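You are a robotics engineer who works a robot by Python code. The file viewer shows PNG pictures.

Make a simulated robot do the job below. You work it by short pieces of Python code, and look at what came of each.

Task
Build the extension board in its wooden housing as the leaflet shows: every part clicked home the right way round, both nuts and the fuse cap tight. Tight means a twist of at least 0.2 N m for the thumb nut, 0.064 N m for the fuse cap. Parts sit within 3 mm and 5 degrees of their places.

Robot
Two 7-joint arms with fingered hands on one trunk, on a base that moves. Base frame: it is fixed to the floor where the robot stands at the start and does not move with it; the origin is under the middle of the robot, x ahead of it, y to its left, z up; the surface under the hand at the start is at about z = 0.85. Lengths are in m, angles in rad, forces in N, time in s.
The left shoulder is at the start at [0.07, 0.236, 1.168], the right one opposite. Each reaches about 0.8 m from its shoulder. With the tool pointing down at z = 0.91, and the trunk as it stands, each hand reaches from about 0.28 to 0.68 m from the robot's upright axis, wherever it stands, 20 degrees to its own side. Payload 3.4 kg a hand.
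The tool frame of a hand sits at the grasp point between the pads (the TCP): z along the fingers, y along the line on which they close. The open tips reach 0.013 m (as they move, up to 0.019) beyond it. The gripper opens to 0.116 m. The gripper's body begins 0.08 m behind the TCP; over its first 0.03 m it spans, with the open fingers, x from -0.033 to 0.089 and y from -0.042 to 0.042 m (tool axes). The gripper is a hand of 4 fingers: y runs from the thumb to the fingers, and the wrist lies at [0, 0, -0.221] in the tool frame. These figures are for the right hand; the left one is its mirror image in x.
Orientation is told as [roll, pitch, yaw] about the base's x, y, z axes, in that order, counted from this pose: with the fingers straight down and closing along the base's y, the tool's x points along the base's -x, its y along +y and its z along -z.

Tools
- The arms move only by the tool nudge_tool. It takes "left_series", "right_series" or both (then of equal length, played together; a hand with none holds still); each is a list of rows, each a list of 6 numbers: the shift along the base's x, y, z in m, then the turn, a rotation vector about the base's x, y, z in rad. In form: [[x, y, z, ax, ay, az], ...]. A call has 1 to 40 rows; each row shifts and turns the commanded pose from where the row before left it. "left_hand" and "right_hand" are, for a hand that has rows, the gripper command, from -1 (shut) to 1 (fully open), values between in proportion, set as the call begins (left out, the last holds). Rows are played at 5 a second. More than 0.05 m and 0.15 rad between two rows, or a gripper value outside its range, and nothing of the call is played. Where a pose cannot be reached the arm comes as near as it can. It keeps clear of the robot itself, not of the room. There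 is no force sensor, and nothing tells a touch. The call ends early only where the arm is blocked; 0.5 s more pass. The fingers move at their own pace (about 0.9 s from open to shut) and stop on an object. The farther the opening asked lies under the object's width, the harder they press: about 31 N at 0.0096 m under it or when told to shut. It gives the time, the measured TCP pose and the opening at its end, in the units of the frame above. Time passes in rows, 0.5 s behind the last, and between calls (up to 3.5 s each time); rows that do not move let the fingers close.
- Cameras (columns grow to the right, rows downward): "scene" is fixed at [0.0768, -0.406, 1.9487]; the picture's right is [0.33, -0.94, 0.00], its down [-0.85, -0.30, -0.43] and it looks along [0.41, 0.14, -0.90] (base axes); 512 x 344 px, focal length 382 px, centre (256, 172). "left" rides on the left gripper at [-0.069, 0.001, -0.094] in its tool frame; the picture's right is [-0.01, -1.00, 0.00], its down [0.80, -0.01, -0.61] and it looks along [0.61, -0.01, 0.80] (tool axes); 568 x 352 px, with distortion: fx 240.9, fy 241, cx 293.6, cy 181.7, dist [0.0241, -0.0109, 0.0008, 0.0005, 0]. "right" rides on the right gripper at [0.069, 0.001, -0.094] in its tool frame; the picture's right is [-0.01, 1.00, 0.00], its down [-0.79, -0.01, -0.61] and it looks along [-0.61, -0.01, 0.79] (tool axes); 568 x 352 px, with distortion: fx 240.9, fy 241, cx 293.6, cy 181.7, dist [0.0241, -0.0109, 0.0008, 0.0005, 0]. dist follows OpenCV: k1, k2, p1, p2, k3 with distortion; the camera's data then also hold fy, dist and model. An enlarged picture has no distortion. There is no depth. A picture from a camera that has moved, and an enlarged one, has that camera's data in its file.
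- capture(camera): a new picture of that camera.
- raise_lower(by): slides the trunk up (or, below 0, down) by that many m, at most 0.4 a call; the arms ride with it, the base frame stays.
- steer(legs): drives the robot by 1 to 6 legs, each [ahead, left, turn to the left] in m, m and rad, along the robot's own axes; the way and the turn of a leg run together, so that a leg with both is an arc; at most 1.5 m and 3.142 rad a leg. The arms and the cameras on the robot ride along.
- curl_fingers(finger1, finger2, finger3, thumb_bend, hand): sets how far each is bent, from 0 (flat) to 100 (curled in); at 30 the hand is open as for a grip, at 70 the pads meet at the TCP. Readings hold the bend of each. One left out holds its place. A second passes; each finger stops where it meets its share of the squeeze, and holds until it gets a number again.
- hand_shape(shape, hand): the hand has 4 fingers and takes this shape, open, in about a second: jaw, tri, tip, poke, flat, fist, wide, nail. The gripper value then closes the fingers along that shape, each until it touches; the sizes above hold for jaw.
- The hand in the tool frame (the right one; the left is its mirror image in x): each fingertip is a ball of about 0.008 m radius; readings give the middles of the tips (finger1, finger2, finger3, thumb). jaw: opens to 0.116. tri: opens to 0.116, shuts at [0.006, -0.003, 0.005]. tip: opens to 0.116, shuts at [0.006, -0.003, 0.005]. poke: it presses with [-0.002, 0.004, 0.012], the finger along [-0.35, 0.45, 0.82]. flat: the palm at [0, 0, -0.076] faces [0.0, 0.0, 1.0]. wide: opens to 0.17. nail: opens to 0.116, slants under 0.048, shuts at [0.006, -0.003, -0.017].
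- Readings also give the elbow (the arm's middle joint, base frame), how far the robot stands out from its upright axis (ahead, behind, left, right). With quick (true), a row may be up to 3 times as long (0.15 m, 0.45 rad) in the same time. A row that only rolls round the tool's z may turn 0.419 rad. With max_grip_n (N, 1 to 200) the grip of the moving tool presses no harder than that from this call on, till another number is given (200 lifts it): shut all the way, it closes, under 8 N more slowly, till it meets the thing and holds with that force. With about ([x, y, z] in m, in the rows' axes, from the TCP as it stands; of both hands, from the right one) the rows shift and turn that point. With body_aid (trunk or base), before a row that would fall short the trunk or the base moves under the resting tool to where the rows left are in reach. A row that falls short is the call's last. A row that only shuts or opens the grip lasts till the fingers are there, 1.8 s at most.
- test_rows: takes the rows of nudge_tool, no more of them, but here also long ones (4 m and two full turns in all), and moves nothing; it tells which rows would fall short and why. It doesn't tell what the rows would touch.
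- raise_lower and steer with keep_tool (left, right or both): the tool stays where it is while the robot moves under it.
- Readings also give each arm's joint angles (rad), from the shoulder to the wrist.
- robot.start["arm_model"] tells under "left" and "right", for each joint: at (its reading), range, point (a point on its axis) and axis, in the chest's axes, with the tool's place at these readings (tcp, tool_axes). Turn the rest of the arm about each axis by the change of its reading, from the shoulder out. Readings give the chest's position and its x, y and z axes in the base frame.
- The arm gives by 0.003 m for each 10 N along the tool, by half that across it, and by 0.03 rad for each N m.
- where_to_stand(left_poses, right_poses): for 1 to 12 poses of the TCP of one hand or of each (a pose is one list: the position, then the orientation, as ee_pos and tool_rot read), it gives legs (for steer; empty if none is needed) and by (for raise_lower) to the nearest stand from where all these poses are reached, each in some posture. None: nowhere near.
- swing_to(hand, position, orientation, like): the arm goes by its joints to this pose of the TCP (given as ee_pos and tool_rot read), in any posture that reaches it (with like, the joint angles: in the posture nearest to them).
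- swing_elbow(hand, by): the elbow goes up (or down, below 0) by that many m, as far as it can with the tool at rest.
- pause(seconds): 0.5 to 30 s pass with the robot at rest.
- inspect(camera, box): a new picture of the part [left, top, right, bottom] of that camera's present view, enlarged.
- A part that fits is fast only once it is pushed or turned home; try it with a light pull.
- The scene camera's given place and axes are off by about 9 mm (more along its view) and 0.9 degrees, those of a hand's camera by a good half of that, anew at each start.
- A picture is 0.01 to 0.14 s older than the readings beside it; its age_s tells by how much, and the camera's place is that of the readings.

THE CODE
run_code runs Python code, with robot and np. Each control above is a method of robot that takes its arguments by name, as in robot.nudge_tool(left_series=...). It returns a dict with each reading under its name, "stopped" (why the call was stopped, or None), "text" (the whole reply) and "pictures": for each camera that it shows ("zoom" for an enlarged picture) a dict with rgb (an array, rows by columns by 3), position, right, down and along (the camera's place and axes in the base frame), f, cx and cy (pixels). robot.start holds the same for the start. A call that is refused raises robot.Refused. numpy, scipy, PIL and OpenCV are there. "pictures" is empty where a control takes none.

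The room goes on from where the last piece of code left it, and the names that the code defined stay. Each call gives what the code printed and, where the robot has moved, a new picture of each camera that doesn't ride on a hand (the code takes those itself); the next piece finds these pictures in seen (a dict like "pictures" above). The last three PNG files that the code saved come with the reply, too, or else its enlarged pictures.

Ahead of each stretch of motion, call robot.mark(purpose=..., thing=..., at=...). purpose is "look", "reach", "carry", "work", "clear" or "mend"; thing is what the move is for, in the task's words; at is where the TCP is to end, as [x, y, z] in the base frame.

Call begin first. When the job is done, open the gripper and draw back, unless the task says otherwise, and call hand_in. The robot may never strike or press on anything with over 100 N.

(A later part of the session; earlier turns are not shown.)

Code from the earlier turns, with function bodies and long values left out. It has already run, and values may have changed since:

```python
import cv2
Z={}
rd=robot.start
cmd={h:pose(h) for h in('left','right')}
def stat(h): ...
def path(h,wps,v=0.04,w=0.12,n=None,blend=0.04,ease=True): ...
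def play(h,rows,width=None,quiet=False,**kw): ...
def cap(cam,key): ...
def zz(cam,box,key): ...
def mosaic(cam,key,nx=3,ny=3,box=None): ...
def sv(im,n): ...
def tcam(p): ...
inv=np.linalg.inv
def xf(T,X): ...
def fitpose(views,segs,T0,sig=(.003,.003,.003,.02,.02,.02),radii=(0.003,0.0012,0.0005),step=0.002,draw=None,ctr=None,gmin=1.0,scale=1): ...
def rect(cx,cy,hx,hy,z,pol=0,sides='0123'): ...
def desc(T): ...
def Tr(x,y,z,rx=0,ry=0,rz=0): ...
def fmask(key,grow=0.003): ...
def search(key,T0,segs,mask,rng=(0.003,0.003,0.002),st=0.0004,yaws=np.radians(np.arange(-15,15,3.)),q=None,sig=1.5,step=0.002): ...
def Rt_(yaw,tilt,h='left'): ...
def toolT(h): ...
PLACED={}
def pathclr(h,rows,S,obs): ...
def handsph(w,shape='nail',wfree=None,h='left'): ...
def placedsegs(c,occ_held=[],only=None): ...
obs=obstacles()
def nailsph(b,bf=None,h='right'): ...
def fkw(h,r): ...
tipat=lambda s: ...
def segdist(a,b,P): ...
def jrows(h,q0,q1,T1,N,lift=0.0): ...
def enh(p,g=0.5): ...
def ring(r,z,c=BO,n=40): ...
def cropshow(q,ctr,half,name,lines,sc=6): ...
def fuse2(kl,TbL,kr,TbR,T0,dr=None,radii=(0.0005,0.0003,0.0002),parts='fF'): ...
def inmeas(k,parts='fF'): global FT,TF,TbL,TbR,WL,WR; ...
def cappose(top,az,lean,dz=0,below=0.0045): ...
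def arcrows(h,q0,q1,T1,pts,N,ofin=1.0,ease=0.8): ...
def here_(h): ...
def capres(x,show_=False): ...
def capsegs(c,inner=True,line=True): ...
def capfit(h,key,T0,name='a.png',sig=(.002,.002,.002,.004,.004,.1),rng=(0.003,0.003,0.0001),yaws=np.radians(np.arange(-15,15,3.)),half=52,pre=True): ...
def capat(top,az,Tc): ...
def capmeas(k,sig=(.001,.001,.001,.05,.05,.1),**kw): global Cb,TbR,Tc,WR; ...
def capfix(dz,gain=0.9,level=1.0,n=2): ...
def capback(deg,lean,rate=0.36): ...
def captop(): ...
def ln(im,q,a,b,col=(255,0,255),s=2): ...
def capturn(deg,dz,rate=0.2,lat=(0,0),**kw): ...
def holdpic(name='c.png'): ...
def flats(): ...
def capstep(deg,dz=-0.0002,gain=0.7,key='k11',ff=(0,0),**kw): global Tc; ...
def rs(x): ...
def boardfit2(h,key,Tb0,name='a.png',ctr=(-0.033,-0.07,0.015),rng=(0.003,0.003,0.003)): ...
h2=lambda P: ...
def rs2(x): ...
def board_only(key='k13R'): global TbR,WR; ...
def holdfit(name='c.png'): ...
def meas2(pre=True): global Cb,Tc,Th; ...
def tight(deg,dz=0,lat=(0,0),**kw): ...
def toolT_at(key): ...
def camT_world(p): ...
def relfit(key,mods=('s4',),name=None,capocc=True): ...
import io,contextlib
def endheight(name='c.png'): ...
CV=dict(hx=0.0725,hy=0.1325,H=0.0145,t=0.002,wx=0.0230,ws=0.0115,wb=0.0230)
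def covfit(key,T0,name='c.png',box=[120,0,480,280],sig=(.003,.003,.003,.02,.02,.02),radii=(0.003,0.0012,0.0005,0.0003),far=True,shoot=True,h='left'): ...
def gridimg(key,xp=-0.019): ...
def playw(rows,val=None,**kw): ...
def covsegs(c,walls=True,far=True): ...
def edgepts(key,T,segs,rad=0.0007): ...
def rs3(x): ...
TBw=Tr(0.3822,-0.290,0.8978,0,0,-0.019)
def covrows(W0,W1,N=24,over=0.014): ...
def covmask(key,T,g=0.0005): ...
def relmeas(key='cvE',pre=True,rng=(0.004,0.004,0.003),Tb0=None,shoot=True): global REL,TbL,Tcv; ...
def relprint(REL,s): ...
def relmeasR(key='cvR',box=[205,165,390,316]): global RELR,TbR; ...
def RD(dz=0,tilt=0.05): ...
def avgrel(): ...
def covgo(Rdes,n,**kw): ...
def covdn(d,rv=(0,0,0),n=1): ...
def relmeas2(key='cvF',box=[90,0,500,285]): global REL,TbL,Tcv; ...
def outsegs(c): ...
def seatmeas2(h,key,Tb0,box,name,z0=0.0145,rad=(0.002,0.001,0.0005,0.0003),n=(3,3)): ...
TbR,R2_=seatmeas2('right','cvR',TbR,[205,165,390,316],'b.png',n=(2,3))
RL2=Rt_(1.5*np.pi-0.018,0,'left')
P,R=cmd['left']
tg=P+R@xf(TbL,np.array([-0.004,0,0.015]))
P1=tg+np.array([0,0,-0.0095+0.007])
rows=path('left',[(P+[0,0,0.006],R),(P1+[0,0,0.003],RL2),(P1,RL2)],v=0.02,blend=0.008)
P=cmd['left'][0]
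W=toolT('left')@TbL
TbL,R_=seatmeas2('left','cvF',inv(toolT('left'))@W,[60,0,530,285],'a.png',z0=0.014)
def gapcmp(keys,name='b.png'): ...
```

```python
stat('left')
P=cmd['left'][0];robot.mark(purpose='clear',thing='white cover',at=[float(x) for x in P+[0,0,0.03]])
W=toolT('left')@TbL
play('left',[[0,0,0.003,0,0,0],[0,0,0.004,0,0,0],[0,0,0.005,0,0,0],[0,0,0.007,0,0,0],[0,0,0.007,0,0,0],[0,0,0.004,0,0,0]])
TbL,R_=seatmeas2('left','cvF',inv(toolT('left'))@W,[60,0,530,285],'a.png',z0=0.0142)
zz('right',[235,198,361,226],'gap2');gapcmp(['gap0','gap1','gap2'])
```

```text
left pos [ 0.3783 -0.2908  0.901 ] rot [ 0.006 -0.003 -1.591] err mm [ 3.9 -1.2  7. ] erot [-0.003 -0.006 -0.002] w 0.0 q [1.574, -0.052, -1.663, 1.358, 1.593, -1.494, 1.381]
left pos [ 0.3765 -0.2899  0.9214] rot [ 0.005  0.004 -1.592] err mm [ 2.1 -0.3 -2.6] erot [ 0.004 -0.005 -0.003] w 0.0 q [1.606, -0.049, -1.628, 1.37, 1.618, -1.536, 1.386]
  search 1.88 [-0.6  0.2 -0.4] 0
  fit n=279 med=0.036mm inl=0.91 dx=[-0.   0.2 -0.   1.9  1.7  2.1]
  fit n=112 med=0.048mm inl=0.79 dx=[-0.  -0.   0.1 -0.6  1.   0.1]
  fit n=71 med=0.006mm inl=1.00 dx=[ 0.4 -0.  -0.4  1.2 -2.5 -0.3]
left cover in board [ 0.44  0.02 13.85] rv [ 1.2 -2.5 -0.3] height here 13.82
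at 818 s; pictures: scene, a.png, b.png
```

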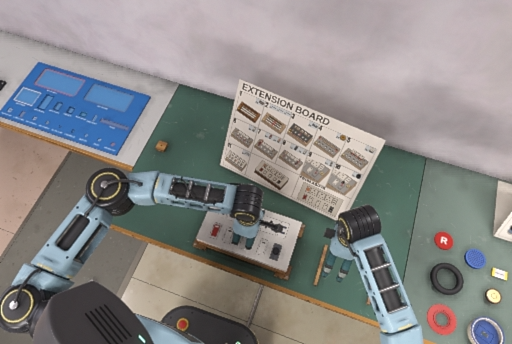

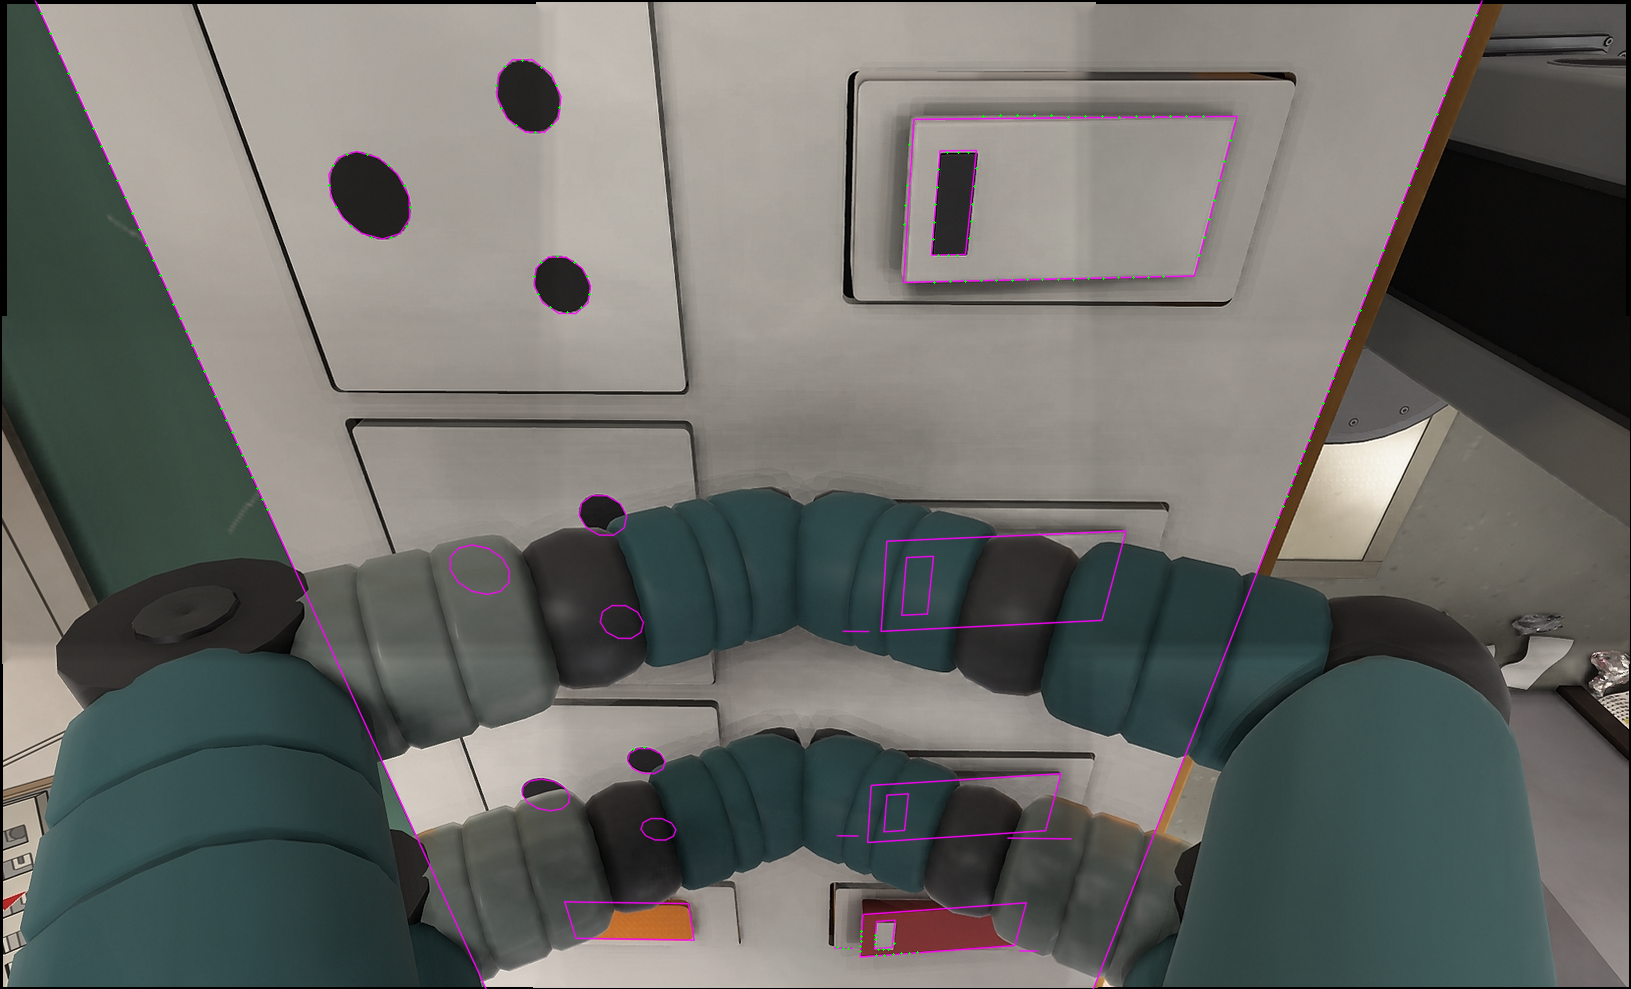

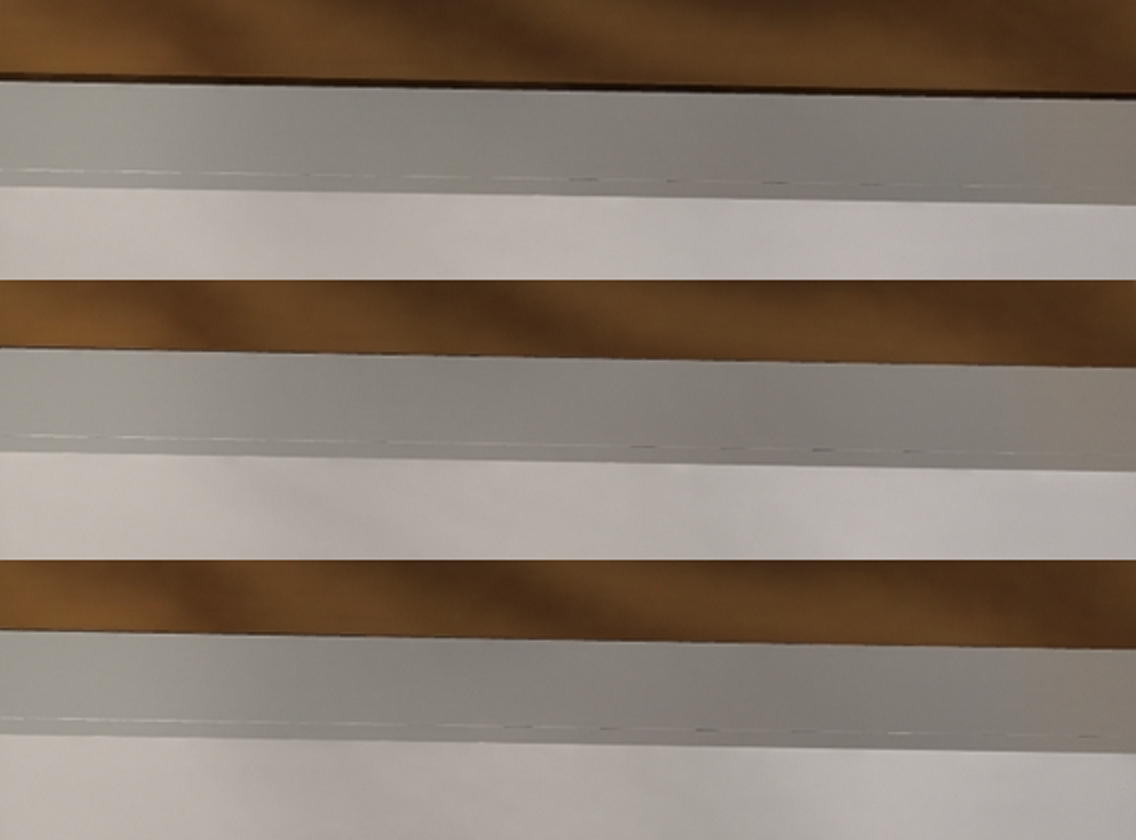

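```python
mosaic('right','finR',2,3,[205,165,390,316]);TbRf=TbR.copy()
P,R=cmd['left'];PR,RRn=cmd['right']
EL=np.array([0.372,-0.20,1.075])
rowsL=path('left',[(P+[0,0.003,0.04],R),(EL,R)],v=0.035,blend=0.03)
rowsR=path('right',[(PR+[-0.003,-0.01,0.07],RRn)],n=len(rowsL))
obs['cover']=(TBw@Tr(0,0,0.0138),(-0.072,-0.132,-0.0165),(0.072,0.132,0))
print(pathclr('left',rowsL[1:],handsph(0.116,'jaw',h='left'),{k:v for k,v in obs.items() if k in('leaf',)}),len(rowsL),np.round(np.array(rowsL)[:,:3]*1000))
print(robot.test_rows(left_series=rowsL,right_series=rowsR)['text'][:120])
q=tcam(Z['finR']);Tb=TbRf;m=fmask('finR')
hold=PLACED.pop('s4')
try:
    c=xf(inv(Tb),q['position']);segs=placedsegs(c);Tb=search('finR',Tb,segs,m,(0.002,0.002,0.001),yaws=[0],step=0.003)
    inner=[s for s in segs if np.linalg.norm(np.array(s[0])-s[1])<0.02 or abs(s[0][2]-0.015)>0.0004]
    Tb=fitpose([('finR',q,m)],inner,Tb,sig=(.001,.001,.001,.003,.003,.005),radii=(0.0005,0.0003),ctr=(0,-0.06,0.015))
finally: PLACED['s4']=hold
zz('right',[290,228,362,272],'hz');im=cv2.resize(enh(Z['hz'],0.7)['rgb'],None,fx=2,fy=2,interpolation=cv2.INTER_CUBIC);q=tcam(Z['hz']);Th0=Tb@PLACED['s4'][1]
for z,col in((0,(255,0,255)),(0.0012,(255,255,0))):
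    for s in rect(0,0,0.0225,0.011,z):
        a,b=np.array(s[0]),np.array(s[1]);ln(im,q,xf(Th0,a),xf(Th0,a+(b-a)*0.15),col);ln(im,q,xf(Th0,b),xf(Th0,b+(a-b)*0.15),col)
sv(im,'a.png')
```

```text
{} 8 [[ 0.  1. 10.]
 [-0.  2. 23.]
 [-0. 13. 24.]
 [-0. 18. 23.]
 [-0. 18. 23.]
 [-0. 18. 23.]
 [-0. 14. 18.]
 [-0.  6.  8.]]
every row is in reach
left fingertips at the last pose, as now bent (base frame): [[0.38, -0.22, 1.091], [0.381, -0.182,
  search 1.64 [ 0.   1.2 -1. ] 0
  fit n=256 med=0.073mm inl=0.75 dx=[-0.  -1.3  0.6  0.8  1.1  0.3]
at 818 s; pictures: scene, a.png
```

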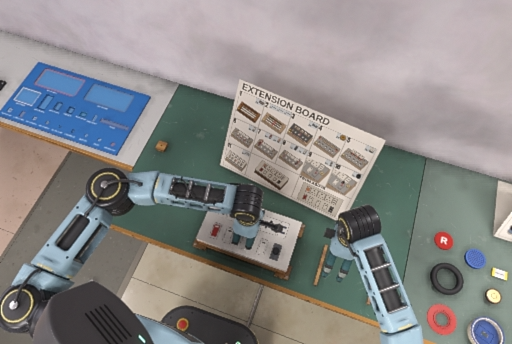

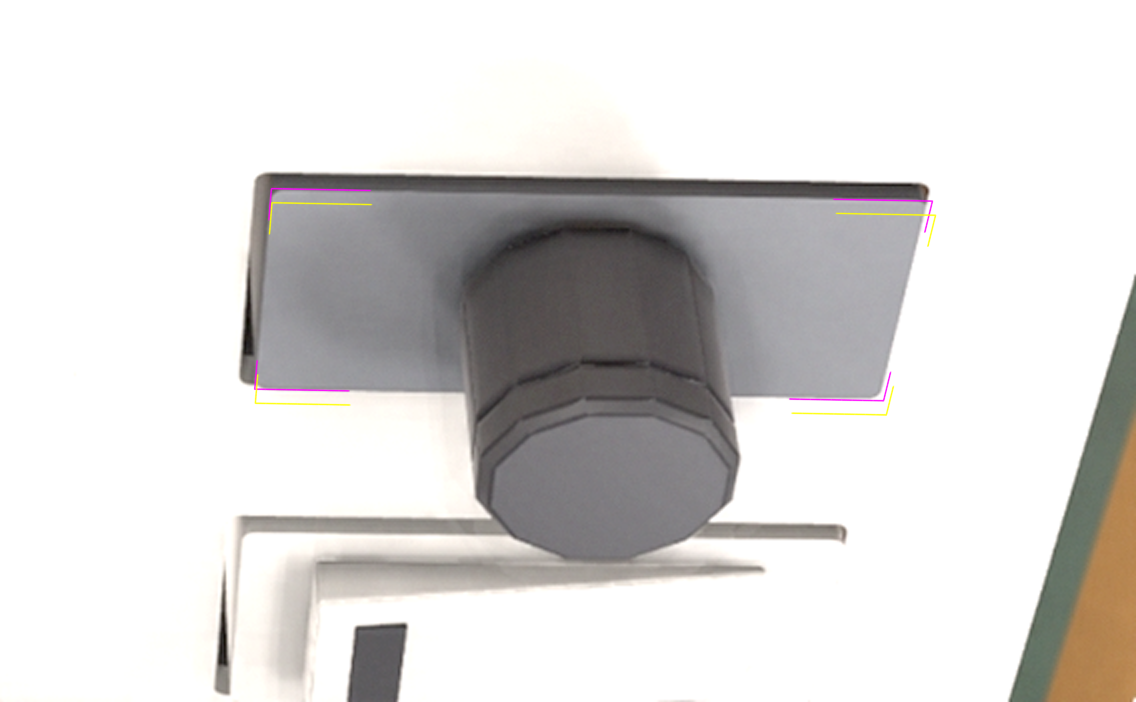

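```python
robot.mark(purpose='clear',thing='extension board',at=[0.372,-0.20,1.075])
play('left',rowsL[:2],quiet=True)
play('left',rowsL[2:],width=0.116)
p=cap('left','fin');sv(cv2.resize(p['rgb'],None,fx=2,fy=2,interpolation=cv2.INTER_CUBIC),'a.png')
s=cap('scene','sc');zz('scene',[185,180,320,290],'z2');sv(cv2.resize(Z['z2']['rgb'],None,fx=2,fy=2,interpolation=cv2.INTER_CUBIC),'b.png')
zz('scene',[285,175,360,230],'z3');sv(cv2.resize(Z['z3']['rgb'],None,fx=2,fy=2,interpolation=cv2.INTER_CUBIC),'c.png')
```

```text
left pos [ 0.3734 -0.2008  1.0743] rot [ 0.005  0.004 -1.592] err mm [ 1.4 -0.8 -0.7] erot [ 0.004 -0.005 -0.003] w 0.116 q [1.845, 0.227, -1.421, 1.56, 1.84, -1.798, 1.351]
at 821 s; pictures: scene, a.png, b.png, c.png
```

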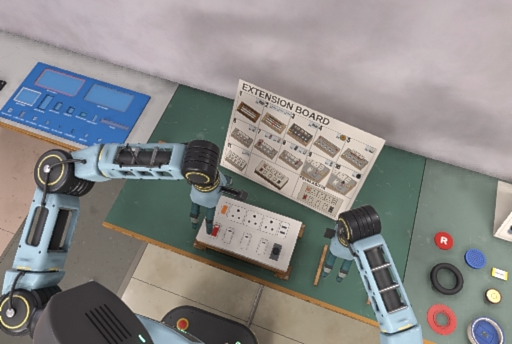

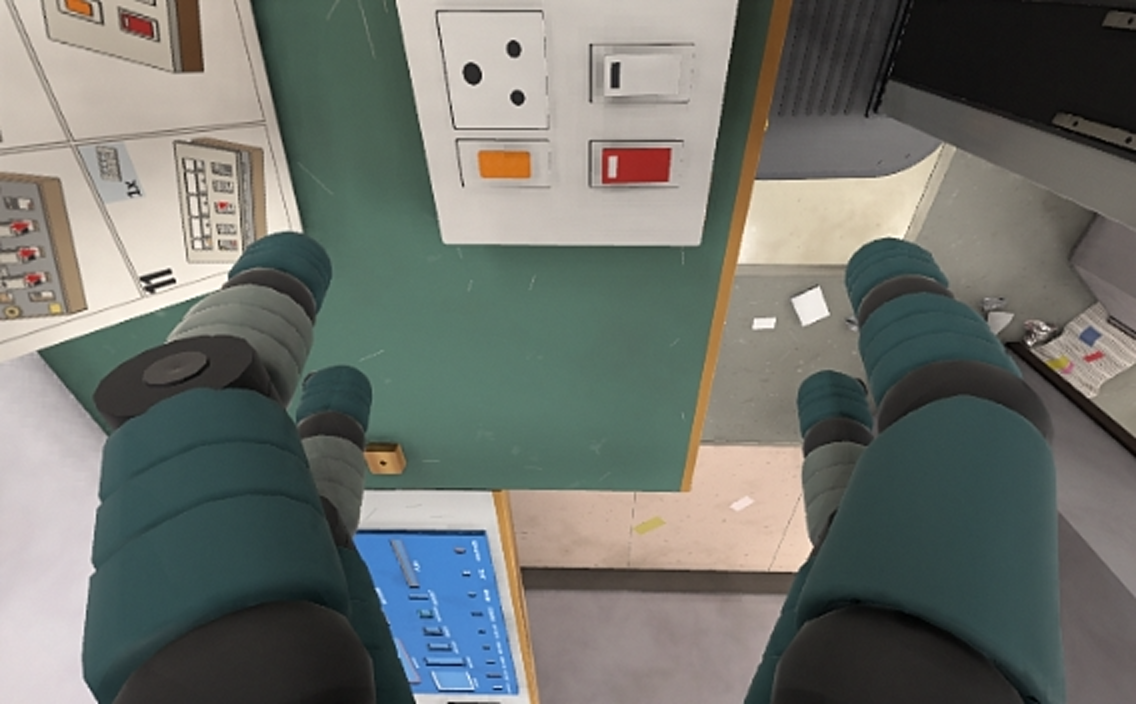

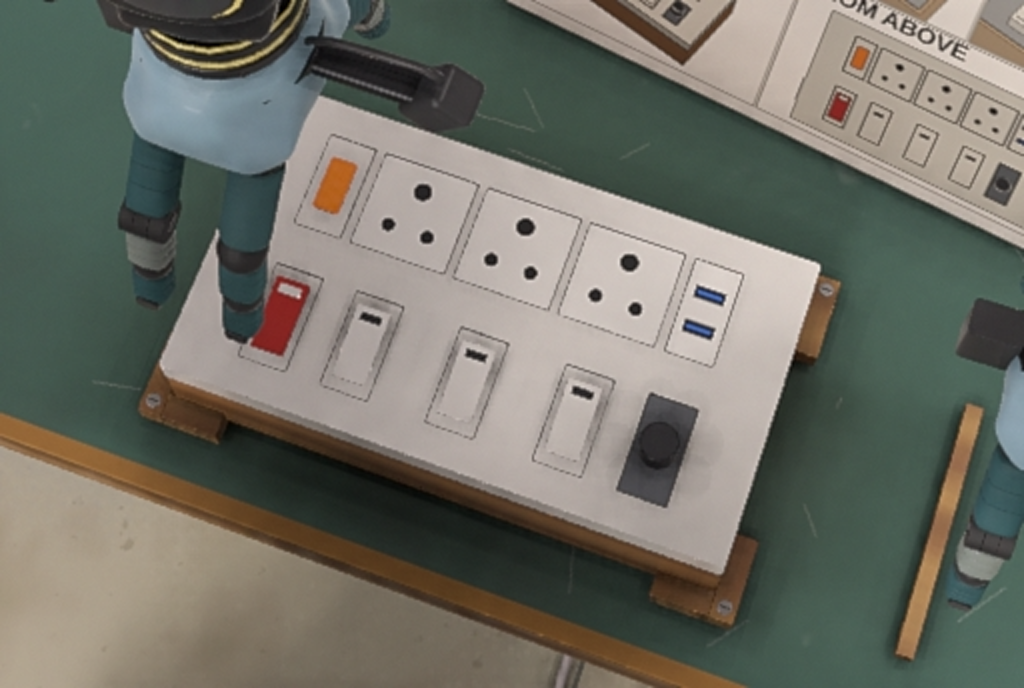

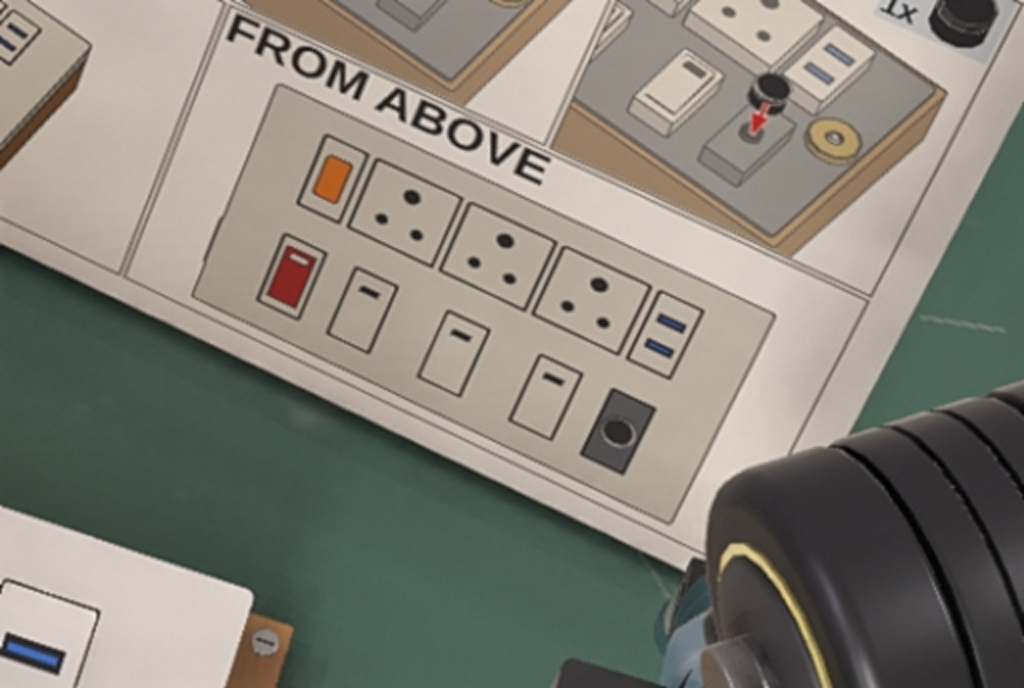

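```python
Tb,R_=seatmeas2('left','finL',inv(toolT('left'))@Tr(0.3826,-0.290,0.897,0,0,-0.017),[190,0,380,130],'a.png',z0=0.0138,n=(2,2))
for key,Tb_ in(('finL',Tb),('cvF',TbL)):
    q=tcam(Z[key]);m=fmask(key);c=xf(inv(Tb_),q['position'])
    for k in('s0','b0','s1','b1'):
        segs=[s for s in placedsegs(c,only=[k]) if np.linalg.norm(np.array(s[0])-s[1])<0.02 or abs(s[0][2]-0.015)>0.0004]
        try:
            with contextlib.redirect_stdout(io.StringIO()): T=fitpose([(key,q,m)],segs,Tb_,sig=(1e-5,1e-5,.003,1e-5,1e-5,1e-5),radii=(0.001,0.0005,0.0003),step=0.001)
            print(key,k,'height off %.2f'%((inv(Tb_)@T)[2,3]*1000))
        except Exception as e: print(key,k,'not seen')
print(rd['left_width'],rd['right_width'],rd['left_ee_pos'],rd['right_ee_pos'])
```

```text
  search 1.96 [ 0.2  0.2 -0.8] 0
  fit n=454 med=0.045mm inl=0.90 dx=[-0.2 -0.1  0.4  1.6  2.1  0.7]
  fit n=192 med=0.070mm inl=0.83 dx=[-0.  -0.1  0.3 -2.2 -0.2  0.1]
  fit n=171 med=0.007mm inl=1.00 dx=[ 0.5  0.1 -0.2  0.9 -0.4 -1. ]
left cover in board [ 0.43  0.1  13.58] rv [ 0.9 -0.4 -1. ] height here 13.63
finL s0 height off -0.10
finL b0 height off -0.04
finL s1 height off 0.34
finL b1 height off 0.05
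cvF s0 height off -0.01
cvF b0 not seen
cvF s1 not seen
cvF b1 height off -0.26
0.116 0.1151 [0.3734, -0.2008, 1.0743] [0.3843, -0.5301, 0.9842]
at 821 s; pictures: a.png
```

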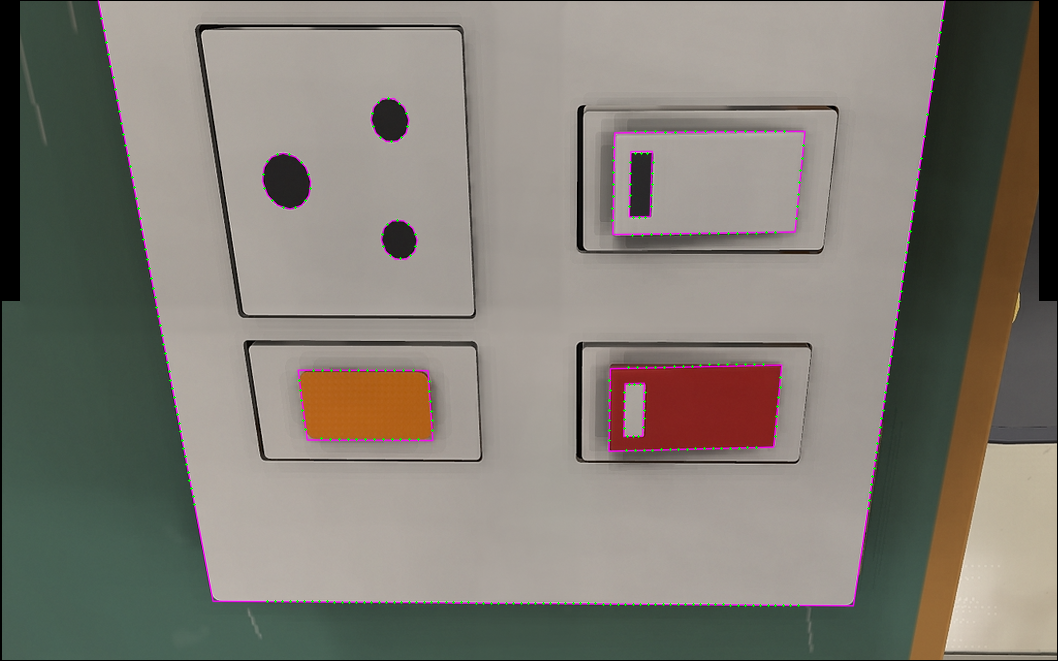

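Request:
hand_in()

```text
Handed in.
```

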